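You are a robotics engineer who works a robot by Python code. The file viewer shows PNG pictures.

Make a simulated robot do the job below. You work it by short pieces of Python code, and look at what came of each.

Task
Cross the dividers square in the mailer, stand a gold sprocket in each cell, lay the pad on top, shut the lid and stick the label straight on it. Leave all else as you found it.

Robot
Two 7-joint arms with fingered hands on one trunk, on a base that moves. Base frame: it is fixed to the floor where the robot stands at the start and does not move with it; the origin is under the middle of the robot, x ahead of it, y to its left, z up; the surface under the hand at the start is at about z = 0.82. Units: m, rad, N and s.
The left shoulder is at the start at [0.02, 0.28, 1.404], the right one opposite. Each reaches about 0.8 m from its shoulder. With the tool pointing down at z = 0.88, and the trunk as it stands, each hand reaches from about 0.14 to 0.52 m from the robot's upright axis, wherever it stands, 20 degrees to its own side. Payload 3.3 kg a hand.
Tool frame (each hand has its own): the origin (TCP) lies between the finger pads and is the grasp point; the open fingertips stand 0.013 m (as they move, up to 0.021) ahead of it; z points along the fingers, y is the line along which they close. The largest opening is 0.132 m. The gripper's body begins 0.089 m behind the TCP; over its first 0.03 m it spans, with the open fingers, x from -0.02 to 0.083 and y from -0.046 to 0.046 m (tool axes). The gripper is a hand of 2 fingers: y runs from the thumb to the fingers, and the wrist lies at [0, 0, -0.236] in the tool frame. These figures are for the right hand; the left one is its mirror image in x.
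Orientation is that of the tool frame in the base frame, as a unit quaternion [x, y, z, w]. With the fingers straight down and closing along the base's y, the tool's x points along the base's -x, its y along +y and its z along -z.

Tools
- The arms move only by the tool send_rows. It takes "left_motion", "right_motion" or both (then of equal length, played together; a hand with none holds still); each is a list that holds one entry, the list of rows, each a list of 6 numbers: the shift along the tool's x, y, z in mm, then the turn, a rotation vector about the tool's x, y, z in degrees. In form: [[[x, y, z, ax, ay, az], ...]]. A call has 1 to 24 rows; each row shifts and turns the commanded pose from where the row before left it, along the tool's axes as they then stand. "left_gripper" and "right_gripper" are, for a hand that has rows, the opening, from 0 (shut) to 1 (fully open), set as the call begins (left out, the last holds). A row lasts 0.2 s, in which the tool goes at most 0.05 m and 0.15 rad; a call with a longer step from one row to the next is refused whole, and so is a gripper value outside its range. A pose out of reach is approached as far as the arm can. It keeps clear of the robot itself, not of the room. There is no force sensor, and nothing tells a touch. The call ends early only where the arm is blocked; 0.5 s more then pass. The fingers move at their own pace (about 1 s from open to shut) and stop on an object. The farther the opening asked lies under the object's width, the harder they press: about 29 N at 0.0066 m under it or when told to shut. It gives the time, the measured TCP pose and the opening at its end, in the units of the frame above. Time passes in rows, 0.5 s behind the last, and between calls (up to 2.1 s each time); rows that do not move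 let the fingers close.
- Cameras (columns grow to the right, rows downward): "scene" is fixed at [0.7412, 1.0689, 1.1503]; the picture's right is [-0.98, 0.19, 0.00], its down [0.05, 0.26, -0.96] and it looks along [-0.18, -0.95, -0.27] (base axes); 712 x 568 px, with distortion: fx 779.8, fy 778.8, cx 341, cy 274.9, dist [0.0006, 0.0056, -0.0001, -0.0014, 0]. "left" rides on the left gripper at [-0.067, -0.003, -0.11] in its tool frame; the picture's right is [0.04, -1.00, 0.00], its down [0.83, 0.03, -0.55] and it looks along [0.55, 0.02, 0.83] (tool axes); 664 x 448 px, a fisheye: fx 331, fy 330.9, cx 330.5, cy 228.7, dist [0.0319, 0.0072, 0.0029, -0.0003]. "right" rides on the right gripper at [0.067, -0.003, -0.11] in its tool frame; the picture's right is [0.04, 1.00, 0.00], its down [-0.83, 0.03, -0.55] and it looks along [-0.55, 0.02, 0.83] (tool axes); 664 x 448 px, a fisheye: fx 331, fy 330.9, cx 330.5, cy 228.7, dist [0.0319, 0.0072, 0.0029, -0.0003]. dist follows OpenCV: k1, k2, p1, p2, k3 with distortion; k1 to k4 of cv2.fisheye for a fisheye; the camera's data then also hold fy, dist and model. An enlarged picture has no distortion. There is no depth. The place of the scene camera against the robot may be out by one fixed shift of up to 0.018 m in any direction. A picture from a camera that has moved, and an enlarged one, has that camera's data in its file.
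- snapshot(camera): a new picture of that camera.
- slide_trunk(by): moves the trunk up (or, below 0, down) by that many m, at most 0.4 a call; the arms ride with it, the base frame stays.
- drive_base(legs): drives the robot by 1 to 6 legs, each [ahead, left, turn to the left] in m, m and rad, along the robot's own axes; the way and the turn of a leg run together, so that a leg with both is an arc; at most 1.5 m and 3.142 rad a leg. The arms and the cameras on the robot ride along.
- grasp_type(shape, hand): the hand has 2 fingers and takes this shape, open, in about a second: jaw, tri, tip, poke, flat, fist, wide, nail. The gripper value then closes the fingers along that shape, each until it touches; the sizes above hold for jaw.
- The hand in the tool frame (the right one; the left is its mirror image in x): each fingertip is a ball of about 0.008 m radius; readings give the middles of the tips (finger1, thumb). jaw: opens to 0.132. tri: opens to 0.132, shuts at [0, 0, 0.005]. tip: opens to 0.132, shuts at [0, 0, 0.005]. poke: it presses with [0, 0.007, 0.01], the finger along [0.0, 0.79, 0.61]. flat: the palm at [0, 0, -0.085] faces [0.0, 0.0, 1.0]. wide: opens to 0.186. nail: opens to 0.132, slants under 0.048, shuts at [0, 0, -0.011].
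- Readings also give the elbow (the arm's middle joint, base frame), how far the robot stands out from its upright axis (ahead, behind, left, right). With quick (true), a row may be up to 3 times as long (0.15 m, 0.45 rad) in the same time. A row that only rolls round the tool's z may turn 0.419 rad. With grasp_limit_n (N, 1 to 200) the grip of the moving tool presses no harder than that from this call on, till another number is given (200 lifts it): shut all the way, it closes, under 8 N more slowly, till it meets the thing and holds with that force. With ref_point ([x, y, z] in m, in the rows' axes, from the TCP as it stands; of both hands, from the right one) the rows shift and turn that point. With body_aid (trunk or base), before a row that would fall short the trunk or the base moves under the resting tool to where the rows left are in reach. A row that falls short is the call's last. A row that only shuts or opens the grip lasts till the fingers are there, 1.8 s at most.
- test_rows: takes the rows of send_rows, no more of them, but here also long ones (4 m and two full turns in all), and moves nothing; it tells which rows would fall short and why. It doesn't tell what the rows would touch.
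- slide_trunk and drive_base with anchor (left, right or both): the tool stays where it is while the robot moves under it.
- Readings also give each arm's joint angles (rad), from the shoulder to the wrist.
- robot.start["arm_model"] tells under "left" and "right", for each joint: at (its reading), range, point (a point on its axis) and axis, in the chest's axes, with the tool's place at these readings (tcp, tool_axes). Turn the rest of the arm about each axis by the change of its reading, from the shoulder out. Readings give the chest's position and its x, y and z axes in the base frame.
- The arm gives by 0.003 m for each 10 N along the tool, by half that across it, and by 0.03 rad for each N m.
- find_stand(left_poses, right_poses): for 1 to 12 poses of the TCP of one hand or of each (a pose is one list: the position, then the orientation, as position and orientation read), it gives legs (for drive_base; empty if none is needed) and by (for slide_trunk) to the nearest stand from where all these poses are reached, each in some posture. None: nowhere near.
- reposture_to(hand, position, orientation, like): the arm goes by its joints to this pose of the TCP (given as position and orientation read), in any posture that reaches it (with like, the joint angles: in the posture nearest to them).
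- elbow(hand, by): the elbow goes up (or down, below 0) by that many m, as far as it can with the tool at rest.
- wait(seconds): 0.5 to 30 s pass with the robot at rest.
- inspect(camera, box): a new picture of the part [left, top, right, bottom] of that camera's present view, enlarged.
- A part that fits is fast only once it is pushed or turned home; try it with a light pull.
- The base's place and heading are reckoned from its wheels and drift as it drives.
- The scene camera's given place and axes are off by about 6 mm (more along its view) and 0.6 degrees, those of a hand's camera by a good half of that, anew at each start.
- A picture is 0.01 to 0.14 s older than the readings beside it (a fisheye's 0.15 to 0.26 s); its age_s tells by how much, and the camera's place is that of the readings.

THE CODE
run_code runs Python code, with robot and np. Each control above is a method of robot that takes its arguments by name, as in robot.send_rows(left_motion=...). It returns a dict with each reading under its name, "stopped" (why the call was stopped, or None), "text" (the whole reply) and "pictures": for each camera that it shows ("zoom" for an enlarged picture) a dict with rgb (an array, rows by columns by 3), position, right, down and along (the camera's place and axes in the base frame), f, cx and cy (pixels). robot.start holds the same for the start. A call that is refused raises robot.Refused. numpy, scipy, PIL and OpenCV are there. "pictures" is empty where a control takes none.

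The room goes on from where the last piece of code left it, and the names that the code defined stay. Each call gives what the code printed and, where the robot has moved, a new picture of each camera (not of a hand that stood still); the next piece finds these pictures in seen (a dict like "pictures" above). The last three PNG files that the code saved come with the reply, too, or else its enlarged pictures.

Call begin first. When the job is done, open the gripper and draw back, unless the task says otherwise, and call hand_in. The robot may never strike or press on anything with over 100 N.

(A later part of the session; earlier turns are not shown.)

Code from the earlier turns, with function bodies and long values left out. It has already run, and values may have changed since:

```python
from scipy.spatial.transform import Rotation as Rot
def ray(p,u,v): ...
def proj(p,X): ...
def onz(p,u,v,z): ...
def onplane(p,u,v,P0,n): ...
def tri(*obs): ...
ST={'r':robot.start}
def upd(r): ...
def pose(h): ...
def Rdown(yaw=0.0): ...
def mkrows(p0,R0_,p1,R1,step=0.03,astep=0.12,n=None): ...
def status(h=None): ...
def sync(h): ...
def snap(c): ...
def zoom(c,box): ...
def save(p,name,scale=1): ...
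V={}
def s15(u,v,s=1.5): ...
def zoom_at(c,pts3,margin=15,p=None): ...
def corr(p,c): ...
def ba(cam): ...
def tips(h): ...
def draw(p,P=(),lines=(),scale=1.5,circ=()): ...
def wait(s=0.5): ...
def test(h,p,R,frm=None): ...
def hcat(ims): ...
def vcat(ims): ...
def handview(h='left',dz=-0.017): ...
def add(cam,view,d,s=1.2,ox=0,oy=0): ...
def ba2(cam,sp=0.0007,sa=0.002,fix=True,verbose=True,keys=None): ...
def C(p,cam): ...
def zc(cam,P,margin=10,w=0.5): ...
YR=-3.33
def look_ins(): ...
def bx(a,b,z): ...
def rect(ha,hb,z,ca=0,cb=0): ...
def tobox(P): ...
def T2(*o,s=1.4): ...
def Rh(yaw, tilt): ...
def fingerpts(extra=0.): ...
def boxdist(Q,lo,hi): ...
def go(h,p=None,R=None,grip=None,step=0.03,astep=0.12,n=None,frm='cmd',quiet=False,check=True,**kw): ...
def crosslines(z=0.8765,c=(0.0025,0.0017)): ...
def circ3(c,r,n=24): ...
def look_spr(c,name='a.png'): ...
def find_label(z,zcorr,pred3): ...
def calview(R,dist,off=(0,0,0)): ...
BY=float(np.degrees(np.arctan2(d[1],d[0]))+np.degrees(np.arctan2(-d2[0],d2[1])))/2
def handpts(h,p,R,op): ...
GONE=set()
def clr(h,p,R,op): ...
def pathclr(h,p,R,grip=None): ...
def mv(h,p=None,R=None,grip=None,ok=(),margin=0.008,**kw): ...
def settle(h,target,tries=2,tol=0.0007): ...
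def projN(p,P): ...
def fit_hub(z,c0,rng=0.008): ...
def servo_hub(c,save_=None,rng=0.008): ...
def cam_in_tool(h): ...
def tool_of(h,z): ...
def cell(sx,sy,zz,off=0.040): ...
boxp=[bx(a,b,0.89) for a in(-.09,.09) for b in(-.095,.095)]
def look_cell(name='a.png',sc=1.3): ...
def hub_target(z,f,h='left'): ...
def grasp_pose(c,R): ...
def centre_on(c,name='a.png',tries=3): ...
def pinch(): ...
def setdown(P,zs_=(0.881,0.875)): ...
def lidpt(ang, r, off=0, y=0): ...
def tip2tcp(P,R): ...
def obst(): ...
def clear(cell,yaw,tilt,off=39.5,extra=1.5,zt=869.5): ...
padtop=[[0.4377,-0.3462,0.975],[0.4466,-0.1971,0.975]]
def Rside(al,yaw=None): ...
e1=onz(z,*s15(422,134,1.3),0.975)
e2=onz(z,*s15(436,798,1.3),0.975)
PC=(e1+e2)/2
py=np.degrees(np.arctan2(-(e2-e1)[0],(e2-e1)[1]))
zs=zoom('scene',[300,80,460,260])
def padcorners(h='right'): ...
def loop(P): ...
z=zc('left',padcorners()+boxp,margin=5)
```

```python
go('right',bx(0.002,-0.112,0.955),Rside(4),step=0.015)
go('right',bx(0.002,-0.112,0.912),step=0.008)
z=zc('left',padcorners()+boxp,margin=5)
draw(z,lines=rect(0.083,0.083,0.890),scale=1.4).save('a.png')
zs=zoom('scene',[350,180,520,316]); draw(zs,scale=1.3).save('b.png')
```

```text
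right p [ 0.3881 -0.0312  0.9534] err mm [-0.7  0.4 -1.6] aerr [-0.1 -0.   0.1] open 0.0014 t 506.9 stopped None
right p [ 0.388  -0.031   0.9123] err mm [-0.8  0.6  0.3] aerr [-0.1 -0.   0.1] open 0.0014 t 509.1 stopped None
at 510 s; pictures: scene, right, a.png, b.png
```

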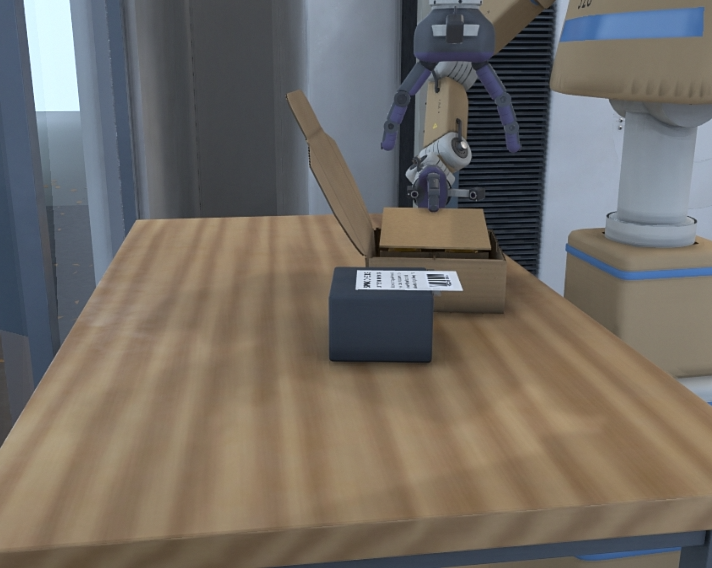

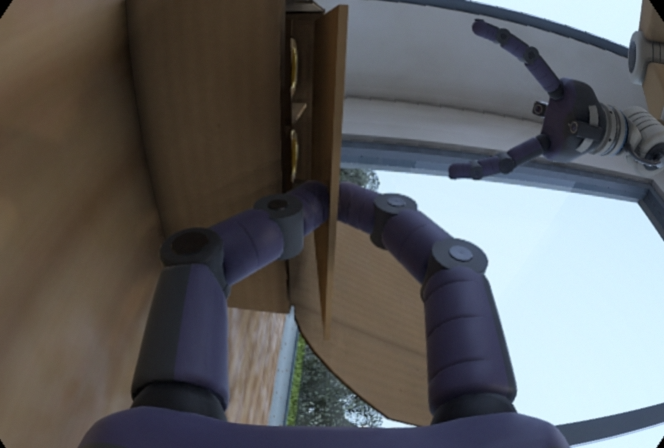

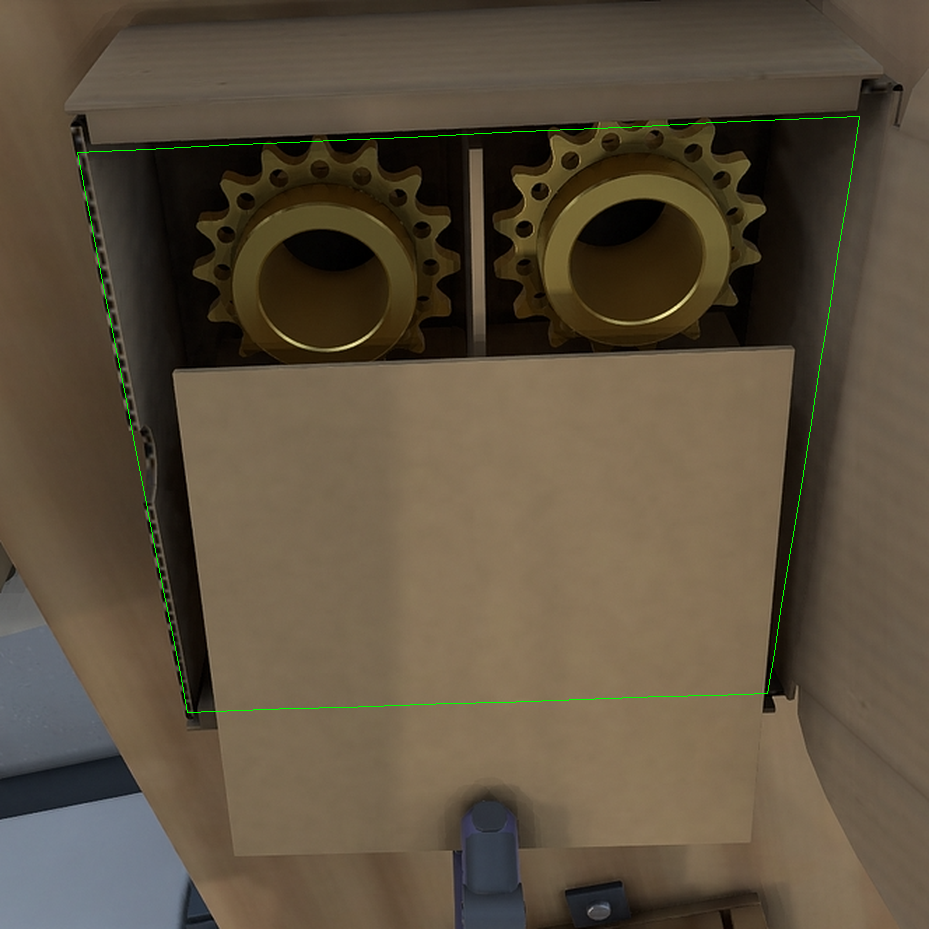

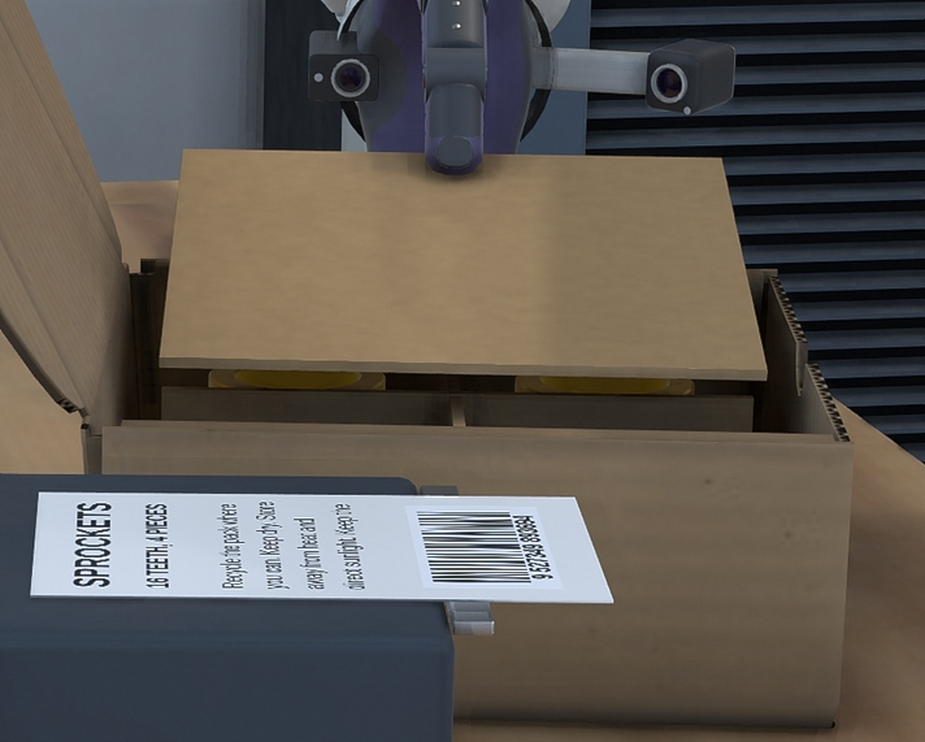

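```python
go('right',bx(0.0035,-0.112,0.902),Rside(5),step=0.004)
go('right',bx(0.0035,-0.112,0.8955),Rside(6),step=0.002); wait(0.5); status('right')
zr=zoom('right',[220,60,440,280]); draw(zr,scale=1.0).save('b.png')
go('right',grip=0.2,n=3,grasp_limit_n=200)
go('right',bx(0.0035,-0.15,0.899),step=0.01)
z=zc('left',boxp+[bx(0,-0.13,0.89)],margin=5)
draw(z,lines=rect(0.083,0.083,0.890),scale=1.4).save('a.png')
```

```text
right p [ 0.3898 -0.0306  0.9011] err mm [-0.5  1.4 -0.9] aerr [-0.  -0.1  0.2] open 0.0014 t 510.6 stopped None
right p [ 0.3893 -0.0318  0.8969] err mm [-1.   0.2  1.4] aerr [ 0.3 -0.1  0.2] open 0.0014 t 511.6 stopped None
right p [ 0.3894 -0.0319  0.8968] err mm [-0.9  0.1  1.3] aerr [ 0.2 -0.1  0.2] open 0.0014 t 512.1 stopped None
right p [ 0.3897 -0.0306  0.8959] err mm [-0.6  1.4  0.4] aerr [ 0.  -0.1  0.2] open 0.0256 t 513.7 stopped None
right p [ 0.3794 -0.0684  0.8986] err mm [-0.5  0.1 -0.4] aerr [ 0.2 -0.1  0.2] open 0.0256 t 515.0 stopped None
at 515 s; pictures: scene, right, b.png, a.png
```

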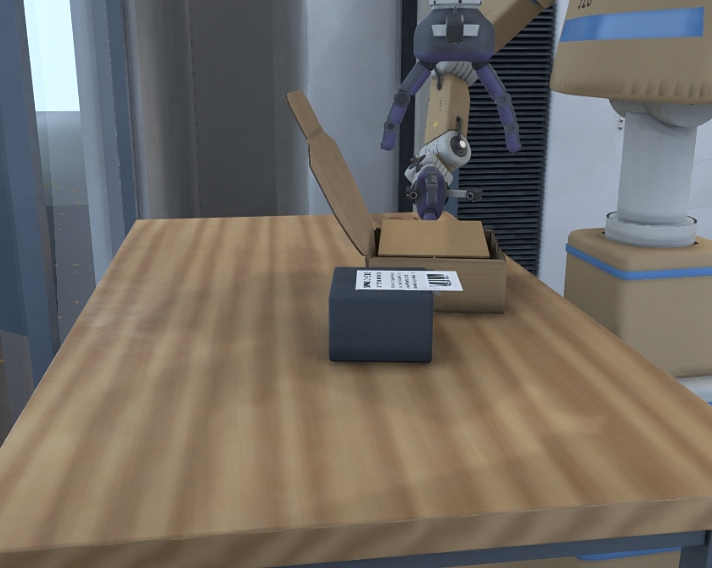

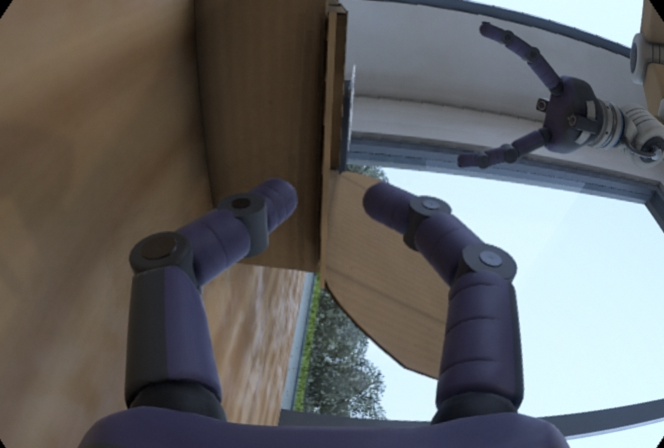

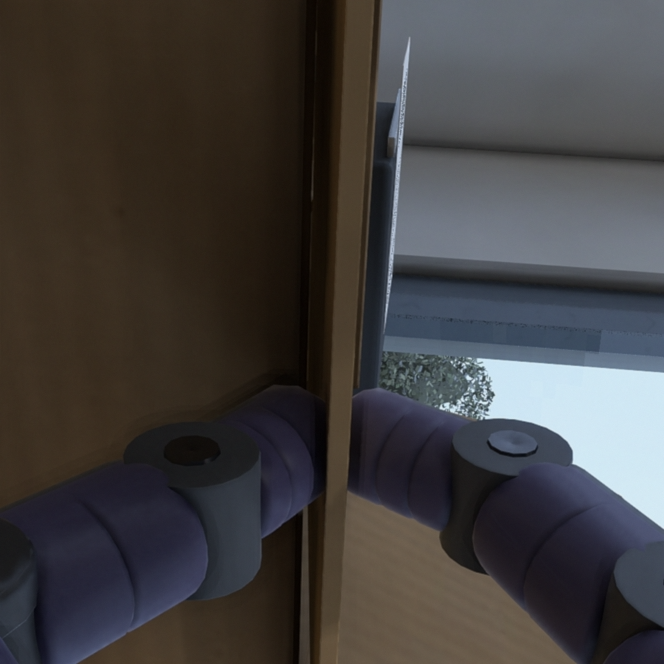

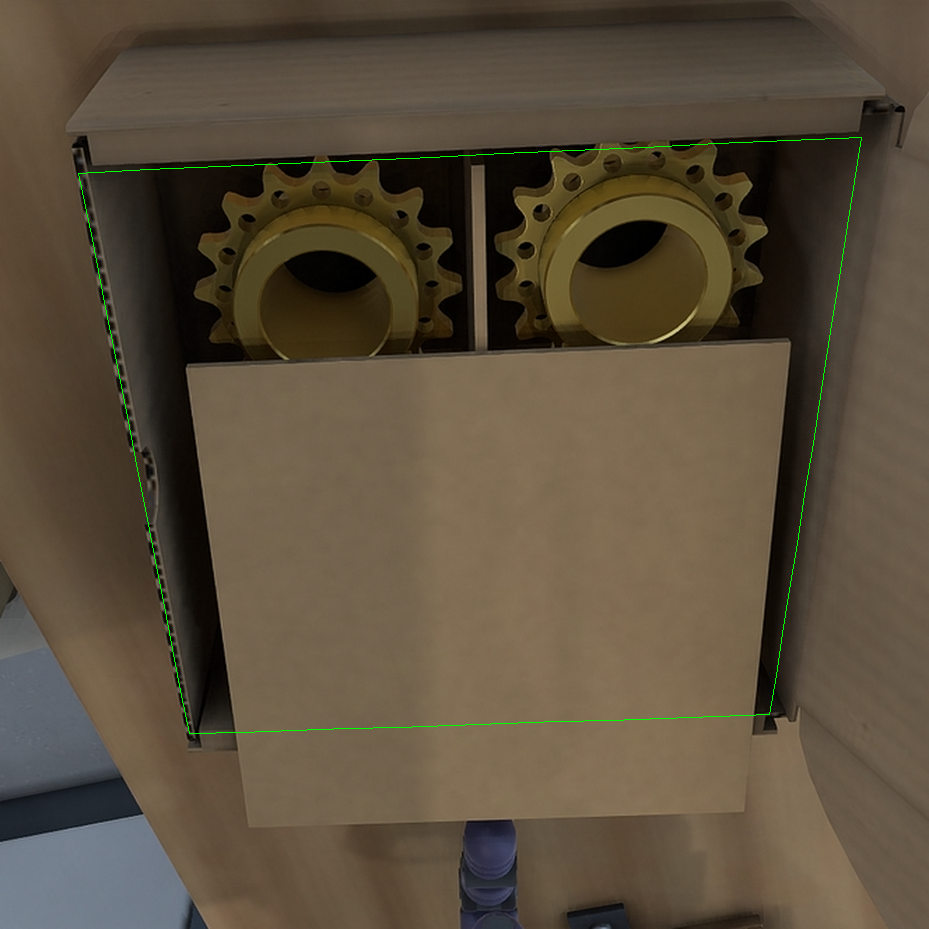

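```python
go('right',bx(0.0035,-0.17,0.96),step=0.02)
mv('right',bx(0.0035,-0.17,0.97),Rdown(BY),astep=0.13)
mv('right',bx(0.0035,-0.145,0.96),Rdown(90+BY),astep=0.14,grip=0.5)
mv('right',bx(0.0035,-0.138,0.902),step=0.012)
z=zc('right',[bx(a,b,0.89) for a in (-0.09,0.09) for b in (-0.15,0.09)],margin=5); draw(z,tips('right'),lines=rect(0.083,0.083,0.891),scale=1.2).save('a.png')
go('right',bx(0.0035,-0.106,0.902),step=0.004)
go('right',bx(0.0035,-0.099,0.9045),step=0.003)
z=zc('left',boxp+[bx(0,-0.13,0.89)],margin=5)
draw(z,lines=rect(0.083,0.083,0.890),scale=1.2).save('b.png')
zs=zoom('scene',[350,180,520,316]); draw(zs,scale=1.3).save('c.png')
```

```text
right p [ 0.375  -0.0874  0.9612] err mm [0.6 0.4 1.2] aerr [ 0.  -0.1  0.2] open 0.0256 t 516.6 stopped None
right p [ 0.3749 -0.0874  0.97  ] err mm [0.5 0.4 0. ] aerr [-0.2  0.   0.1] open 0.0255 t 520.2 stopped None
right p [ 0.3817 -0.0629  0.9603] err mm [0.5 0.8 0.3] aerr [-0.3 -0.2  0. ] open 0.0654 t 522.9 stopped None
right p [ 0.3832 -0.0556  0.9022] err mm [0.1 1.4 0.2] aerr [-0.3 -0.  -0.1] open 0.0655 t 524.3 stopped None
right p [ 0.393  -0.0239  0.902 ] err mm [1.1 2.3 0. ] aerr [-0.3 -0.  -0.1] open 0.0655 t 527.0 stopped None
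right p [ 0.3933 -0.0179  0.9039] err mm [-0.5  1.6 -0.6] aerr [-0.3 -0.  -0.1] open 0.0655 t 527.9 stopped None
at 528 s; pictures: scene, right, a.png, b.png, c.png
```

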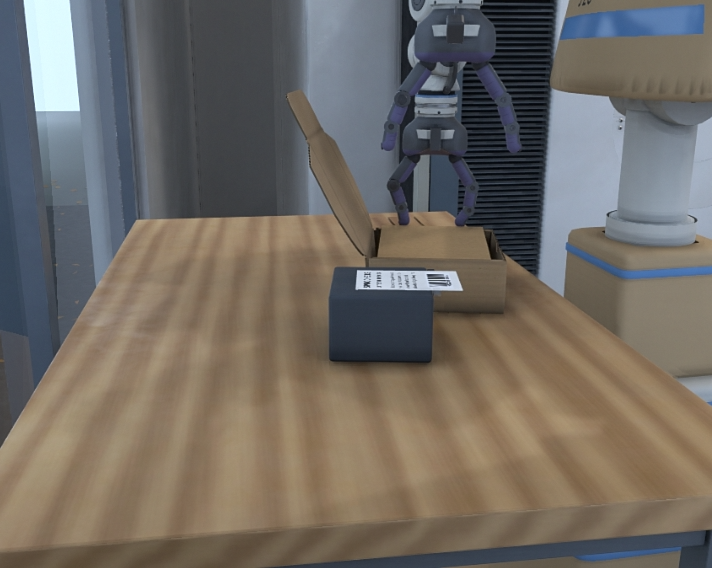

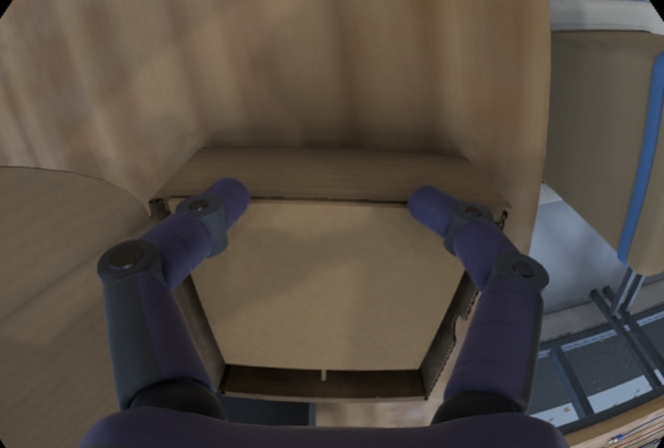

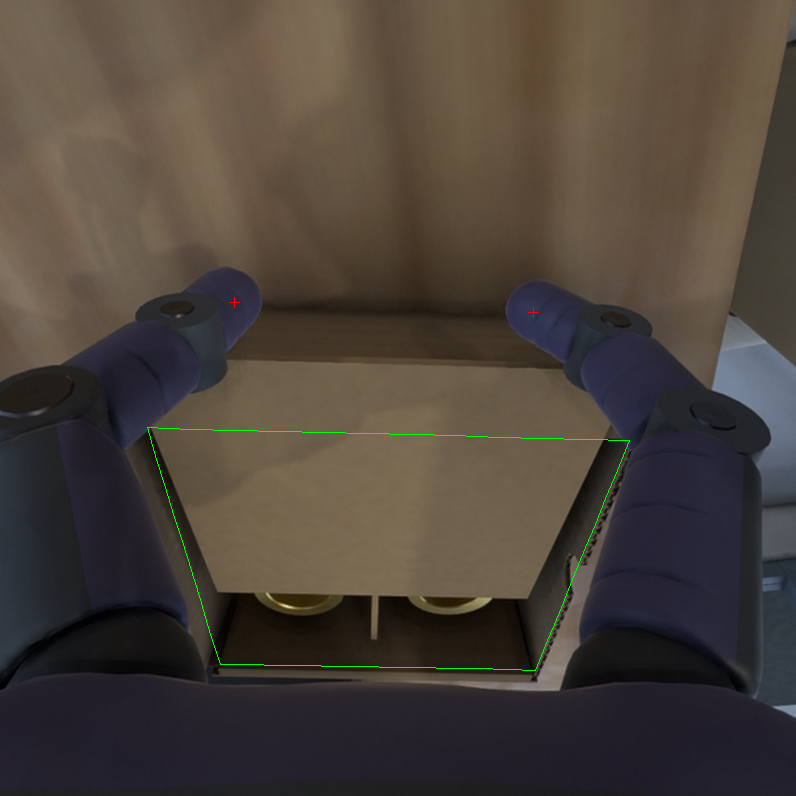

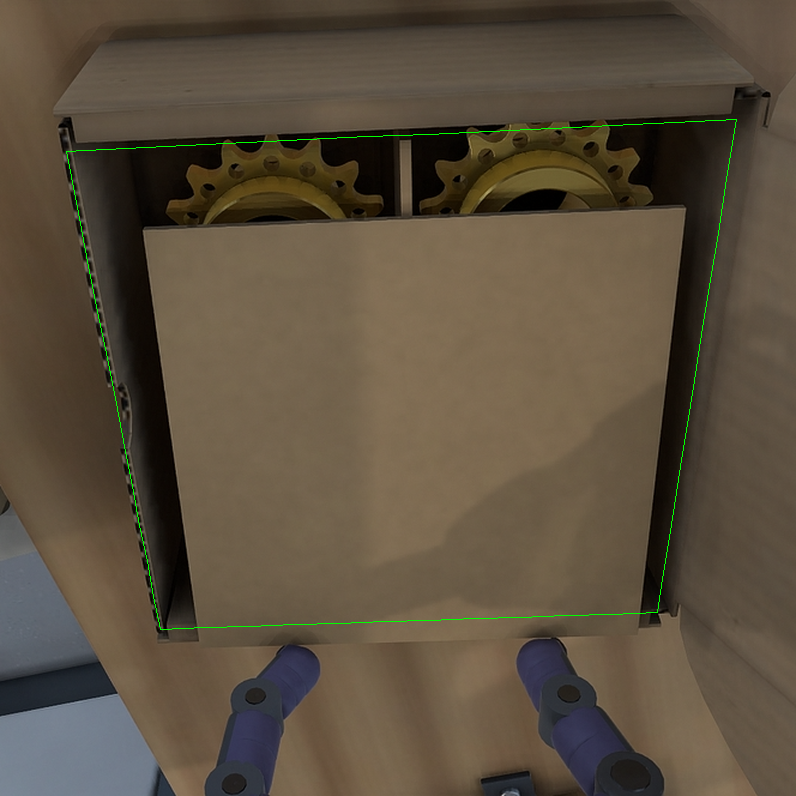

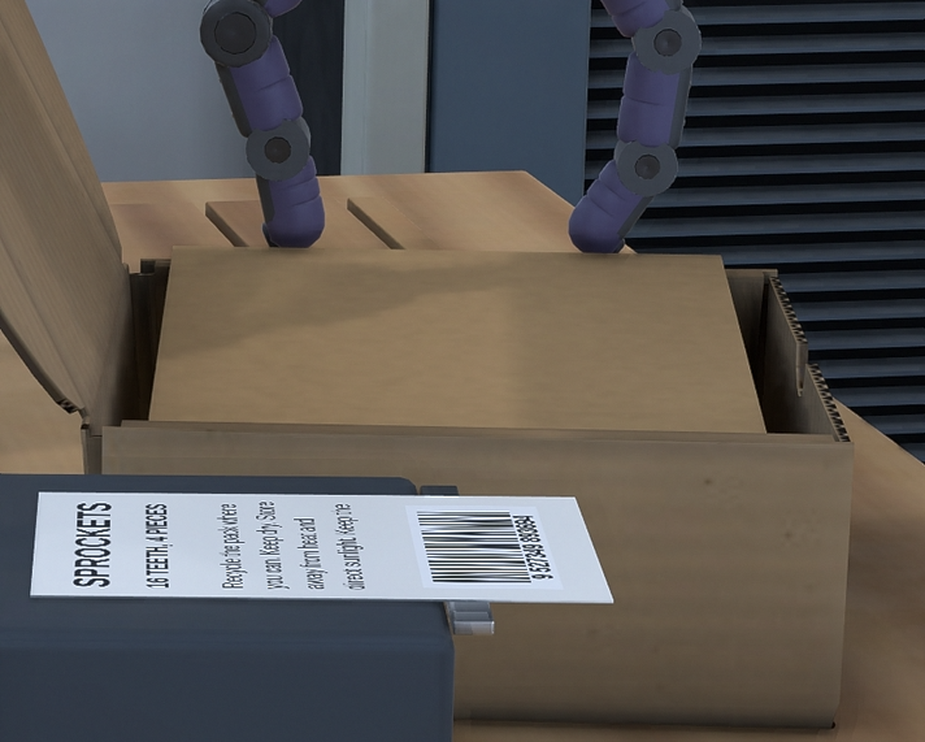

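```python
go('right',bx(0.0035,-0.100,0.9025),n=1)
go('right',bx(0.0035,-0.086,0.9030),step=0.0025)
z=zc('left',boxp+[bx(0,-0.13,0.89)],margin=5)
draw(z,lines=rect(0.083,0.083,0.890),scale=1.2).save('b.png')
zs=zoom('scene',[350,180,520,316]); draw(zs,scale=1.3).save('c.png')
```

```text
right p [ 0.3932 -0.0185  0.903 ] err mm [-0.3  2.   0.5] aerr [-0.3 -0.  -0.2] open 0.0655 t 528.9 stopped None
right p [ 0.3967 -0.0089  0.9043] err mm [-0.7 -1.9  1.3] aerr [-0.3 -0.2  0.4] open 0.0664 t 530.6 stopped None
at 531 s; pictures: scene, right, b.png, c.png
```

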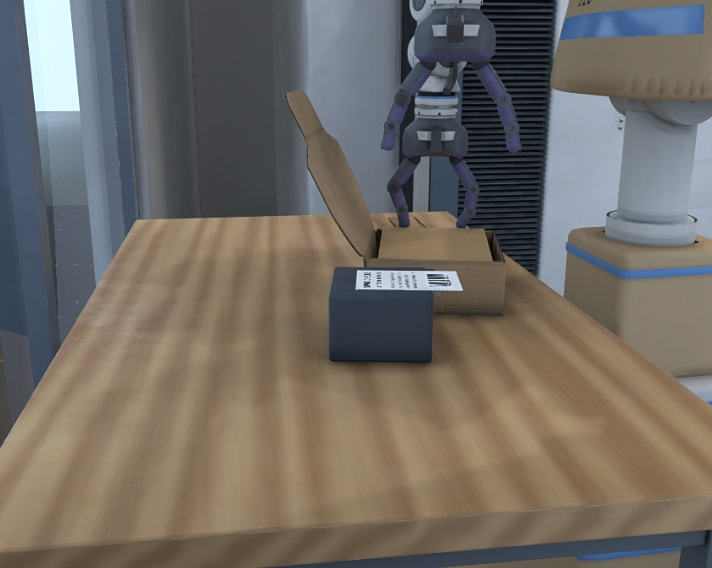

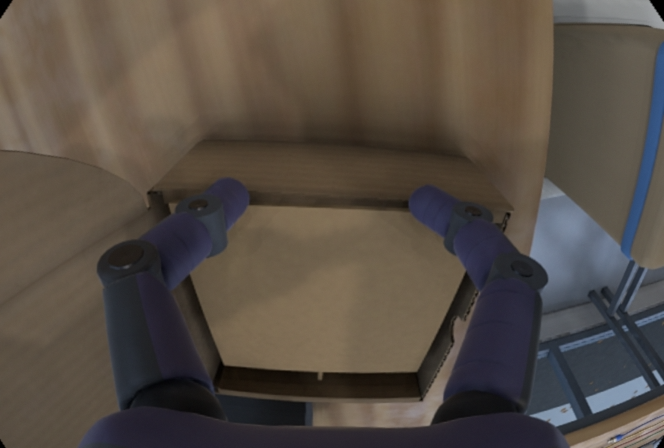

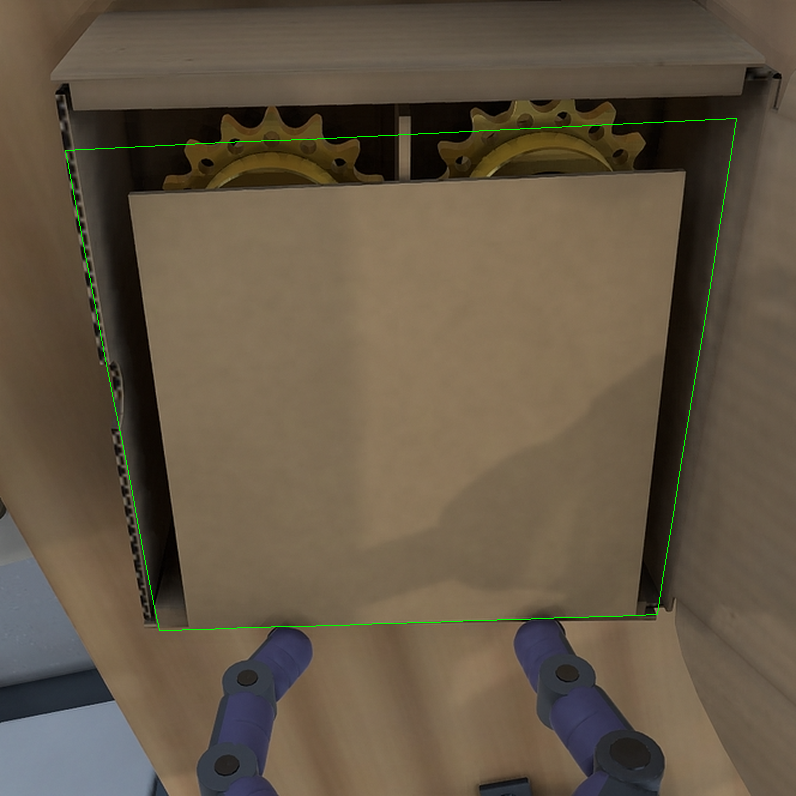

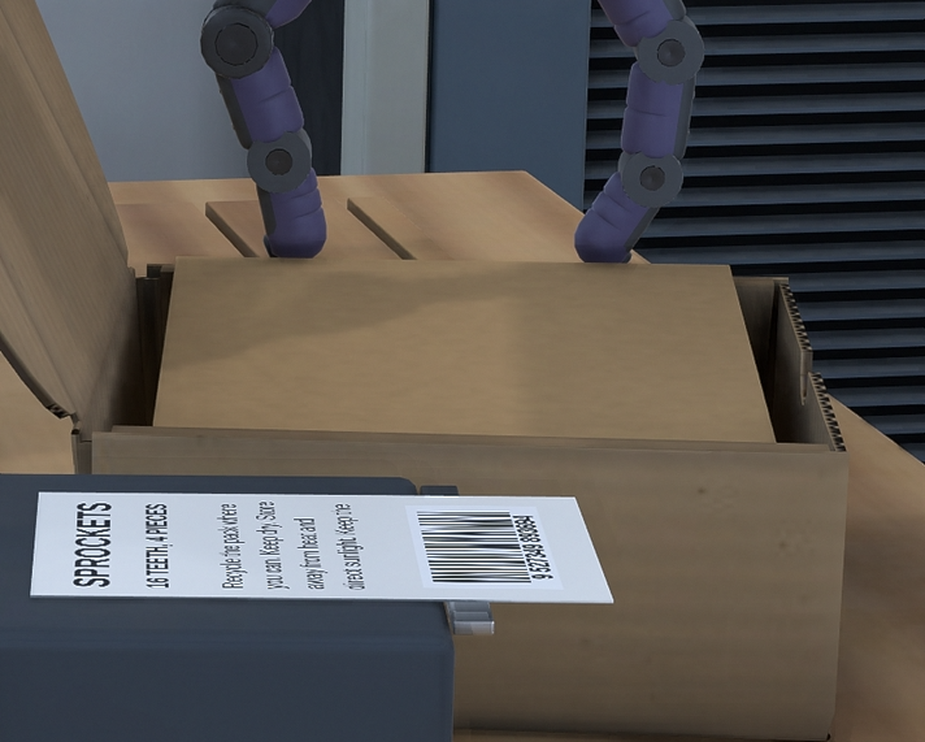

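```python
go('right',bx(0.0035,-0.089,0.92),step=0.006)
def fitbox(z,picks,s,zr=0.889):
    # picks: dict of outer top corners ft+,ft-,bt+,bt- -> pixel
    ref={'ft+':(-0.0855,0.0915),'ft-':(-0.0855,-0.0915),'bt+':(0.0852,0.0915),'bt-':(0.0852,-0.0915)}
    A=np.array([ref[k] for k in picks]); B=np.array([onz(z,*s15(*picks[k],s),zr)[:2] for k in picks])
    a=A-A.mean(0); b=B-B.mean(0); th=np.arctan2((a[:,0]*b[:,1]-a[:,1]*b[:,0]).sum(),(a*b).sum())
    Rm=np.array([[np.cos(th),-np.sin(th)],[np.sin(th),np.cos(th)]]); c=B.mean(0)-Rm@A.mean(0)
    print('box',c,np.degrees(th),'res mm',np.round((A@Rm.T+c-B)*1000,1).tolist())
    return np.r_[c,0],float(np.degrees(th))
BC,BY=fitbox(z,{'ft+':(52,77),'bt+':(765,65),'ft-':(143,627),'bt-':(656,619)},1.2)
print('pad',[tobox(onz(z,*s15(u,v,1.2),zz)) for u,v,zz in ((129,195,0.8795),(685,171,0.8795),(189,627,0.893),(637,621,0.893))])
PY=-15.9
go('right',bx(0.002,-0.055,0.92),Rdown(90+BY),step=0.012)
for zz in (0.908,0.905,0.903):
    go('right',bx(0.002,-0.055,zz),step=0.003); print(ST['r']['right_fingertips'])
zs=zoom('scene',[350,180,520,316]); draw(zs,scale=1.3).save('c.png')
```

```text
right p [ 0.3962 -0.0094  0.9203] err mm [-0.3  0.5  0.3] aerr [ 0.1 -0.1  0. ] open 0.0658 t 532.1 stopped None
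box [0.4196 0.0835] -17.475961937001248 res mm [[0.1, 0.0], [0.0, 0.7], [0.5, -0.2], [-0.7, -0.6]]
pad [array([-0.073 ,  0.0574,  0.8795]), array([0.0736, 0.0612, 0.8795]), array([-0.0697, -0.0878,  0.893 ]), array([ 0.078 , -0.0876,  0.893 ])]
right p [0.4073 0.0319 0.9213] err mm [2.3 1.4 1.3] aerr [ 0.1 -0.2 -0.1] open 0.0666 t 534.0 stopped None
right p [0.406  0.0305 0.9085] err mm [1.  0.  0.5] aerr [ 0.1 -0.1  0.1] open 0.0666 t 535.4 stopped None
[[-0.0001, 0.0411, 0.0055], [-0.0003, -0.0412, 0.0047]]
right p [0.4057 0.0315 0.9059] err mm [0.7 1.  0.9] aerr [ 0.1 -0.1  0.1] open 0.0666 t 536.1 stopped None
[[-0.0001, 0.0411, 0.0055], [-0.0003, -0.0412, 0.0047]]
right p [0.4047 0.0313 0.9057] err mm [-0.3  0.8  2.7] aerr [ 0.1 -0.1  0.1] open 0.0658 t 536.5 stopped None
[[-0.0001, 0.0411, 0.0055], [-0.0003, -0.0412, 0.0047]]
at 537 s; pictures: scene, right, c.png
```

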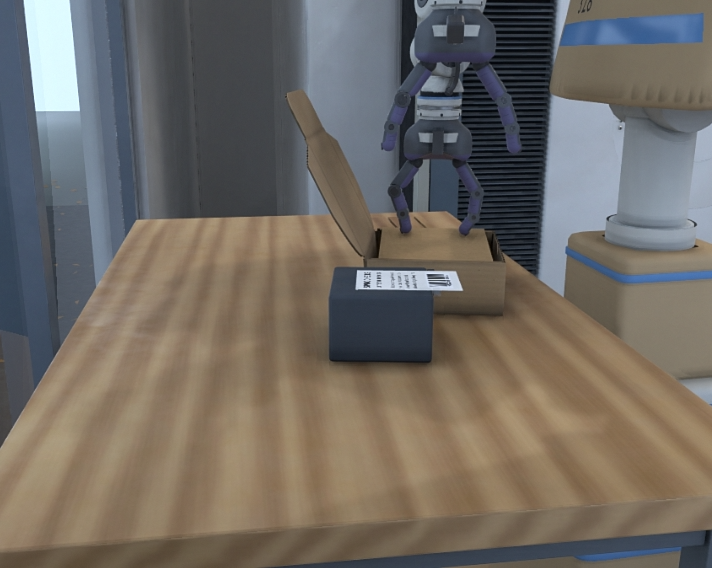

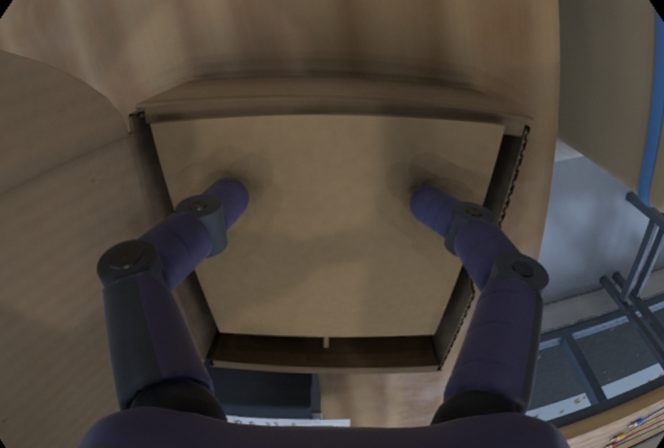

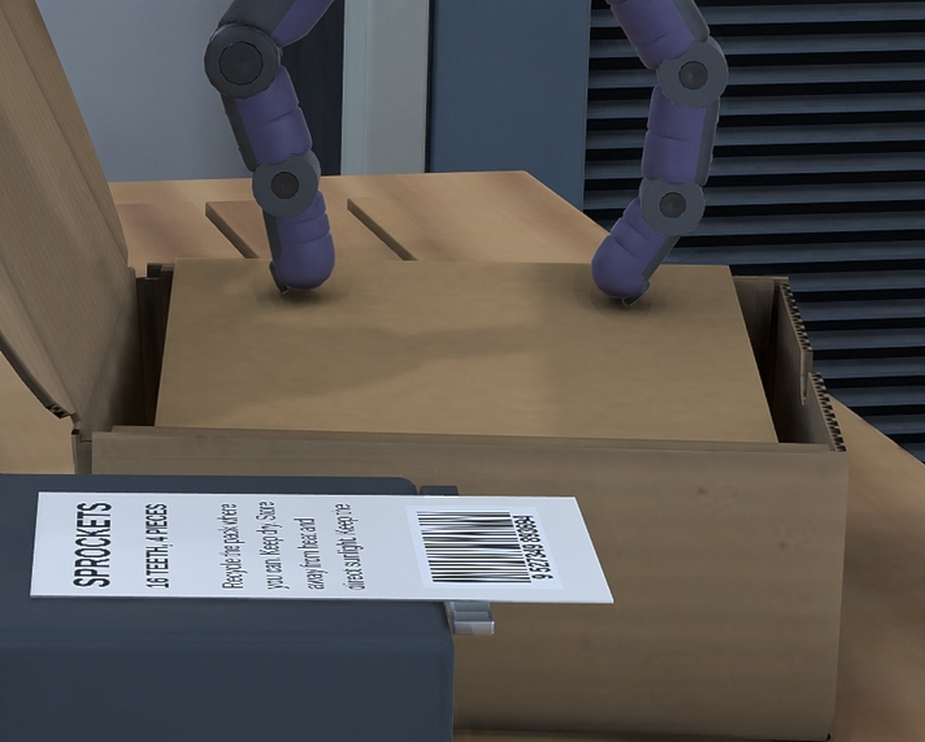

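```python
go('right',bx(0.002,-0.047,0.9030),step=0.002)
z=zc('left',[bx(a,b,0.89) for a in(-.09,.09) for b in(-.095,.095)],margin=8)
draw(z,lines=rect(0.083,0.083,0.889),scale=1.2).save('b.png')
zs=zoom('scene',[350,180,520,316]); draw(zs,scale=1.3).save('c.png')
```

```text
right p [0.4083 0.0384 0.9046] err mm [0.9 0.3 1.6] aerr [ 0.1  0.1 -0. ] open 0.0656 t 537.8 stopped None
at 538 s; pictures: scene, right, b.png, c.png
```

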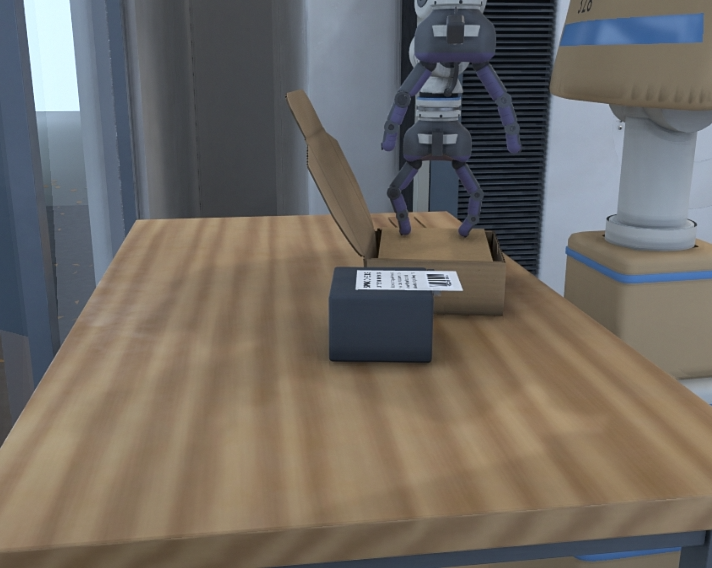

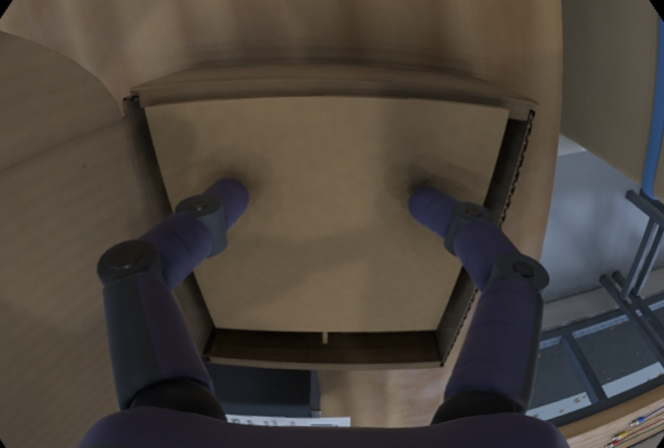

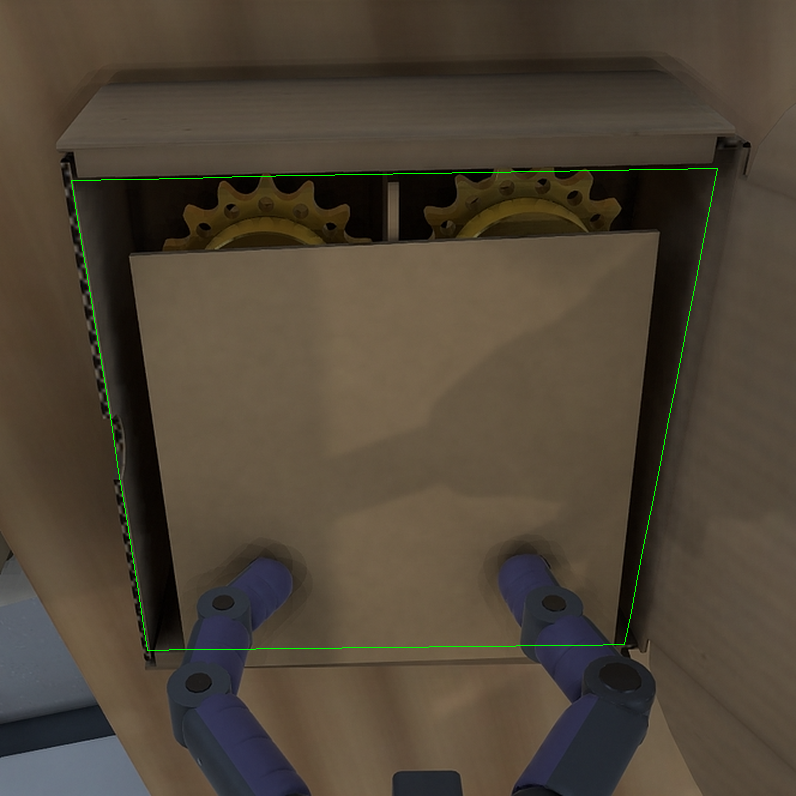

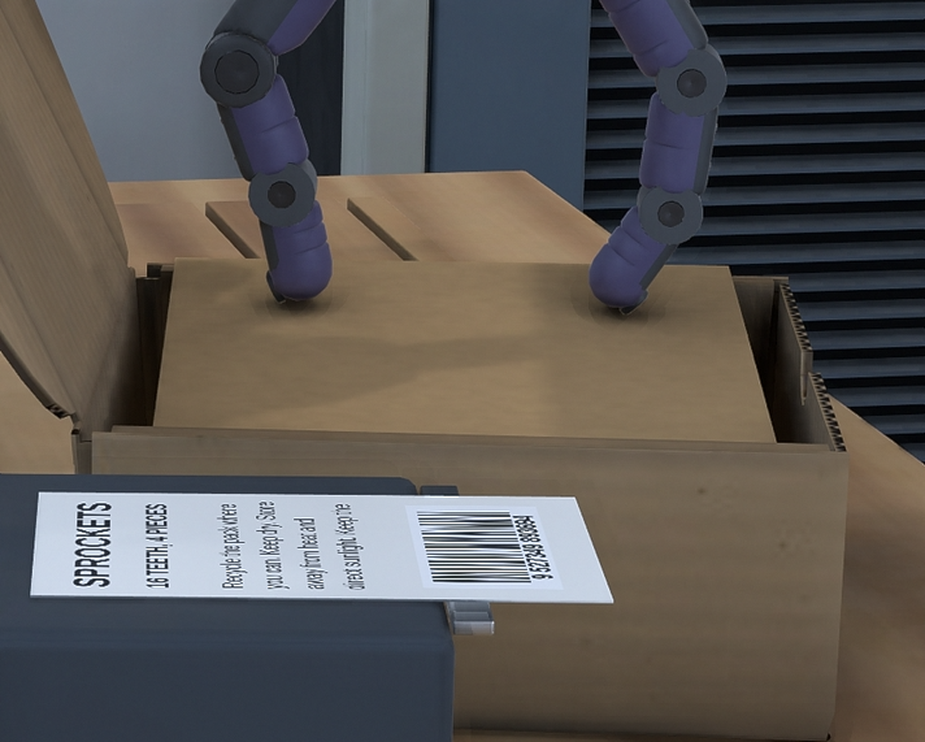

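```python
go('right',bx(0.002,-0.047,0.918),step=0.008,quiet=True)
go('right',bx(0.003,-0.103,0.918),step=0.015,quiet=True)
go('right',bx(0.003,-0.103,0.9063),step=0.004); wait(0.5); status('right')
ims=[]
for yy in (-0.093,-0.086):
    go('right',bx(0.003,yy,0.9063),step=0.002); wait(0.5)
    ims.append(draw(zoom('right',[170,120,510,300]),scale=1.2))
vcat(ims).save('a.png')
z=zc('left',[bx(a,b,0.89) for a in(-.09,.09) for b in(-.095,.095)],margin=8)
draw(z,lines=rect(0.083,0.083,0.889),scale=1.2).save('b.png')
```

```text
right p [ 0.3923 -0.016   0.9065] err mm [ 0.8 -0.4  0.2] aerr [ 0.2 -0.  -0.1] open 0.0656 t 541.3 stopped None
right p [ 0.3923 -0.016   0.9067] err mm [ 0.8 -0.4  0.4] aerr [ 0.2 -0.  -0. ] open 0.0656 t 541.8 stopped None
right p [ 0.3942 -0.0044  0.9073] err mm [-0.3  1.7  1. ] aerr [ 0.2 -0.  -0. ] open 0.0656 t 543.3 stopped None
right p [0.3966 0.0012 0.9053] err mm [ 0.   0.6 -1. ] aerr [ 0.2 -0.  -0. ] open 0.0656 t 545.0 stopped None
at 546 s; pictures: scene, right, a.png, b.png
```

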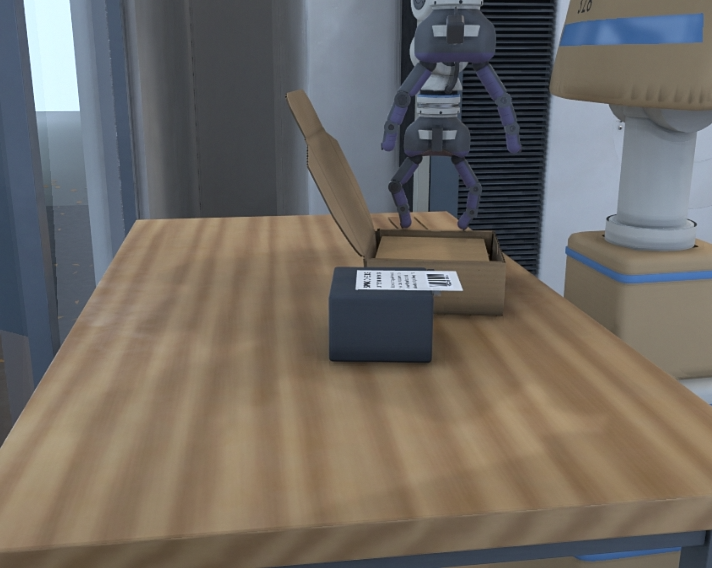

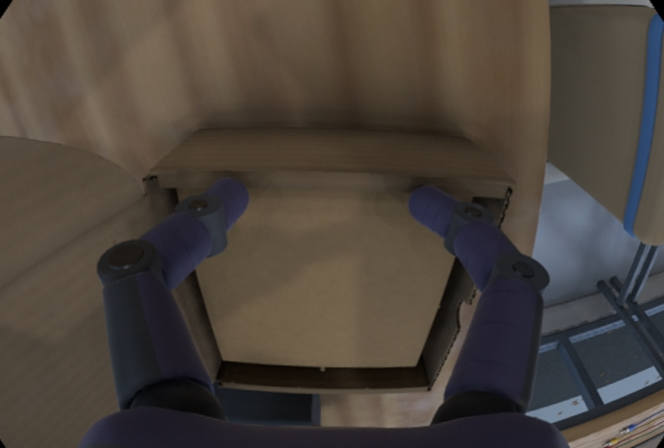

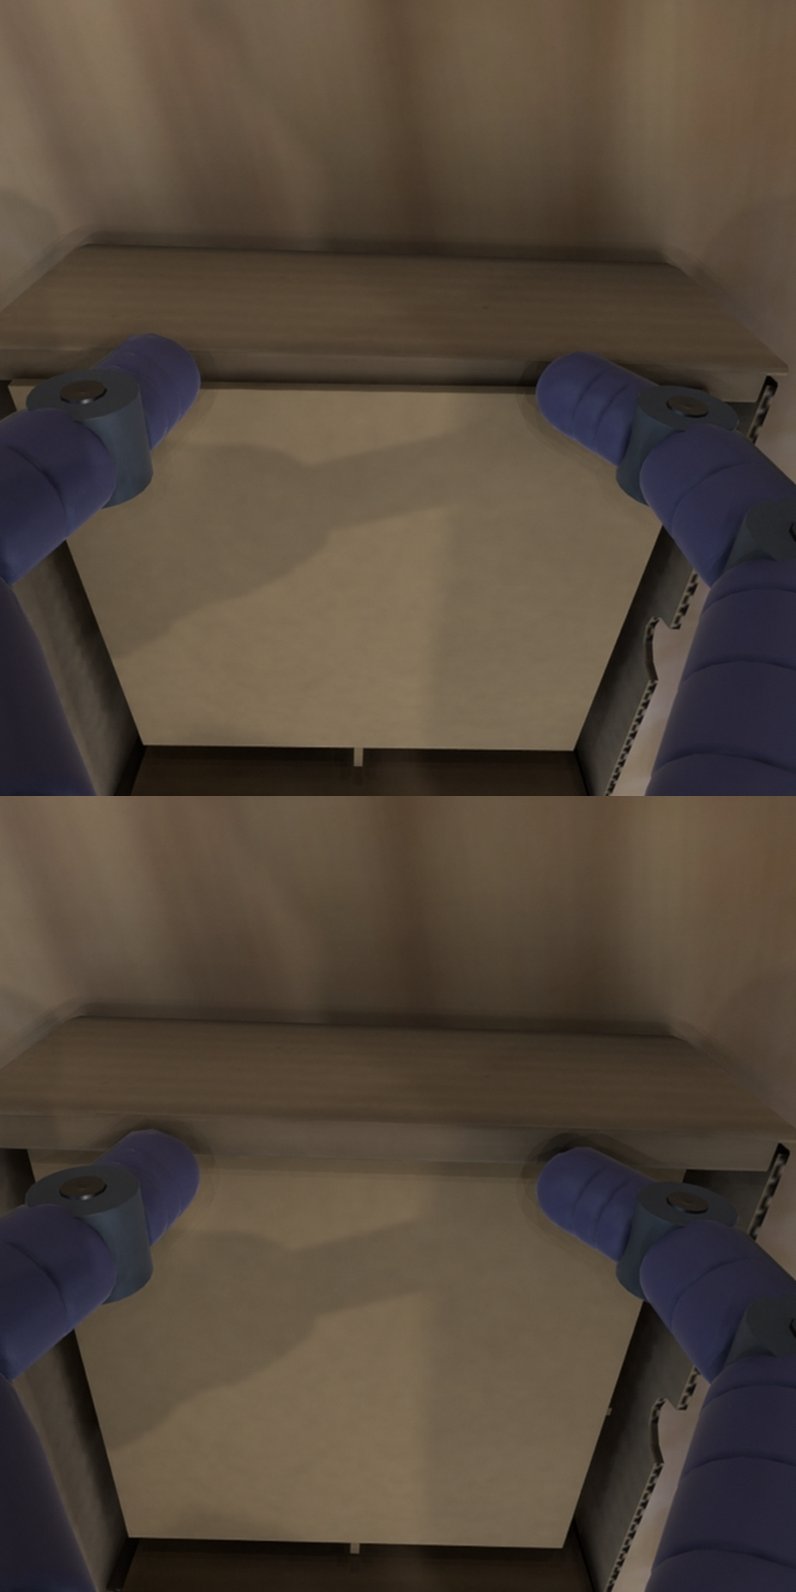

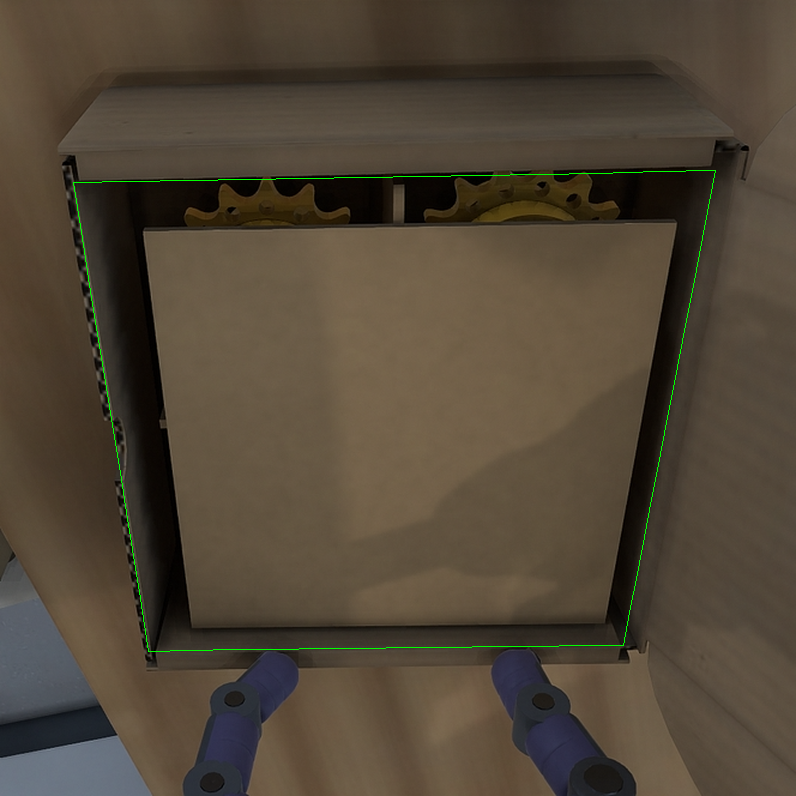

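```python
BC,BY=fitbox(z,{'ft+':(59,152),'bt+':(735,136),'ft-':(147,669),'bt-':(629,662)},1.2)
pc=np.array([tobox(onz(z,*s15(u,v,1.2),0.8795)) for u,v in ((144,231),(676,223),(191,628),(606,623))]); print(pc,pc.mean(0))
go('right',bx(0.0,-0.06,0.96),step=0.015)
upd(robot.grasp_type(shape='flat',hand='right')); wait(0.5); print(ST['r']['right_fingertips'])
FT=np.array(ST['r']['right_fingertips'][0])
Rf=Rdown(90+BY)*Rot.from_euler('x',-14,degrees=True)
print(Rf.apply([0,1,0]),Rf.apply([0,0,1]))
```

```text
box [0.4202 0.0833] -17.321789098028717 res mm [[0.3, 0.1], [-0.4, 0.1], [0.2, -0.1], [-0.0, -0.1]]
[[-0.0686  0.0665  0.8795]
 [ 0.0779  0.0656  0.8795]
 [-0.07   -0.0809  0.8795]
 [ 0.0779 -0.0814  0.8795]] [ 0.0043 -0.0076  0.8795]
right p [0.4036 0.0269 0.9599] err mm [ 1.3  0.9 -0.1] aerr [ 0.1 -0.2 -0.1] open 0.0656 t 547.3 stopped None
[[0.0002, 0.034, 0.0165], [0.0001, 0.0249, 0.0008]]
[-0.9263  0.2889  0.2419] [-0.231   0.072  -0.9703]
at 549 s; pictures: scene, right
```

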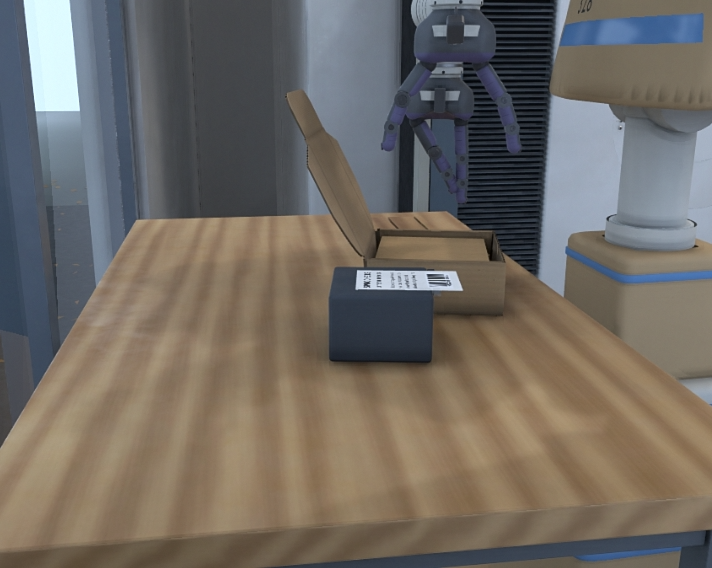

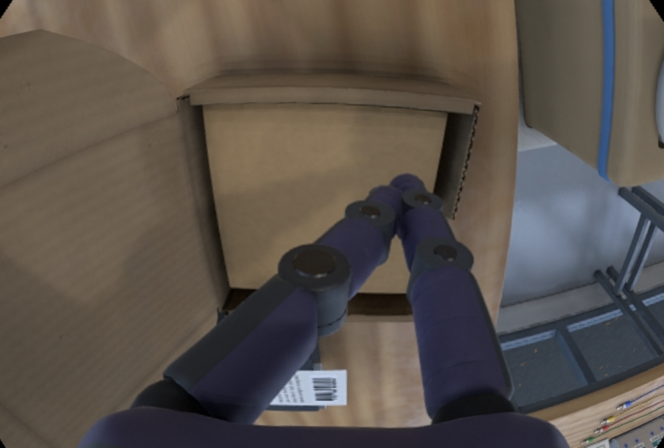

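```python
mv('left',bx(-0.01,0.13,1.04),Rdown(90+BY))
def tipat(P,R=None): return np.asarray(P)-(R or Rf).apply(FT)
go('right',tipat(bx(0.004,-0.0076,0.93)),Rf,step=0.015)
go('right',tipat(bx(0.004,-0.0076,0.897)),step=0.008)
for zz in (0.892,0.8895,0.8875):
    go('right',tipat(bx(0.004,-0.0076,zz)),step=0.0025); print(ST['r']['right_fingertips'])
zs=zoom('scene',[350,180,520,316]); draw(zs,scale=1.2).save('c.png')
go('right',tipat(bx(0.004,-0.0006,0.8875)),step=0.0015)
z=zc('left',[bx(a,b,0.89) for a in(-.09,.09) for b in(-.095,.095)],margin=8)
draw(z,lines=rect(0.083,0.083,0.889)+rect(0.0735,0.0735,0.8795,0.004,0),scale=1.2).save('b.png')
```

```text
left p [0.4491 0.2102 1.0385] err mm [-0.3 -0.2 -1.5] aerr [-0.2  0.  -0.1] open 0.1308 t 549.7 stopped None
right hand would fall short: row 2 (row 2: the arm would meet the robot's body; short by 0.03 m and 0.105 rad; no clear posture reaches the last pose from here; it does with the base 0.1 m ahead and 0.0 to the left; it does with the tool turned by [0.244, -0.07, -0.07] rad about the base axes; with body_aid the robot looks for a place from which the rows are in reach)
right fingertips at the last pose, as now bent (base frame): [[0.421, 0.076, 0.93], [0.435, 0.072, 0.943]]
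Traceback (most recent call last):
  File "code88", line 4, in <module>
    go('right',tipat(bx(0.004,-0.0076,0.93)),Rf,step=0.015)
    ~~^^^^^^^^^^^^^^^^^^^^^^^^^^^^^^^^^^^^^^^^^^^^^^^^^^^^^
  File "code42", line 11, in go
    if 'every row' not in t: print(t); raise RuntimeError('would fall short; nothing moved')
                                       ^^^^^^^^^^^^^^^^^^^^^^^^^^^^^^^^^^^^^^^^^^^^^^^^^^^^^
RuntimeError: would fall short; nothing moved
at 550 s; pictures: scene, left
```

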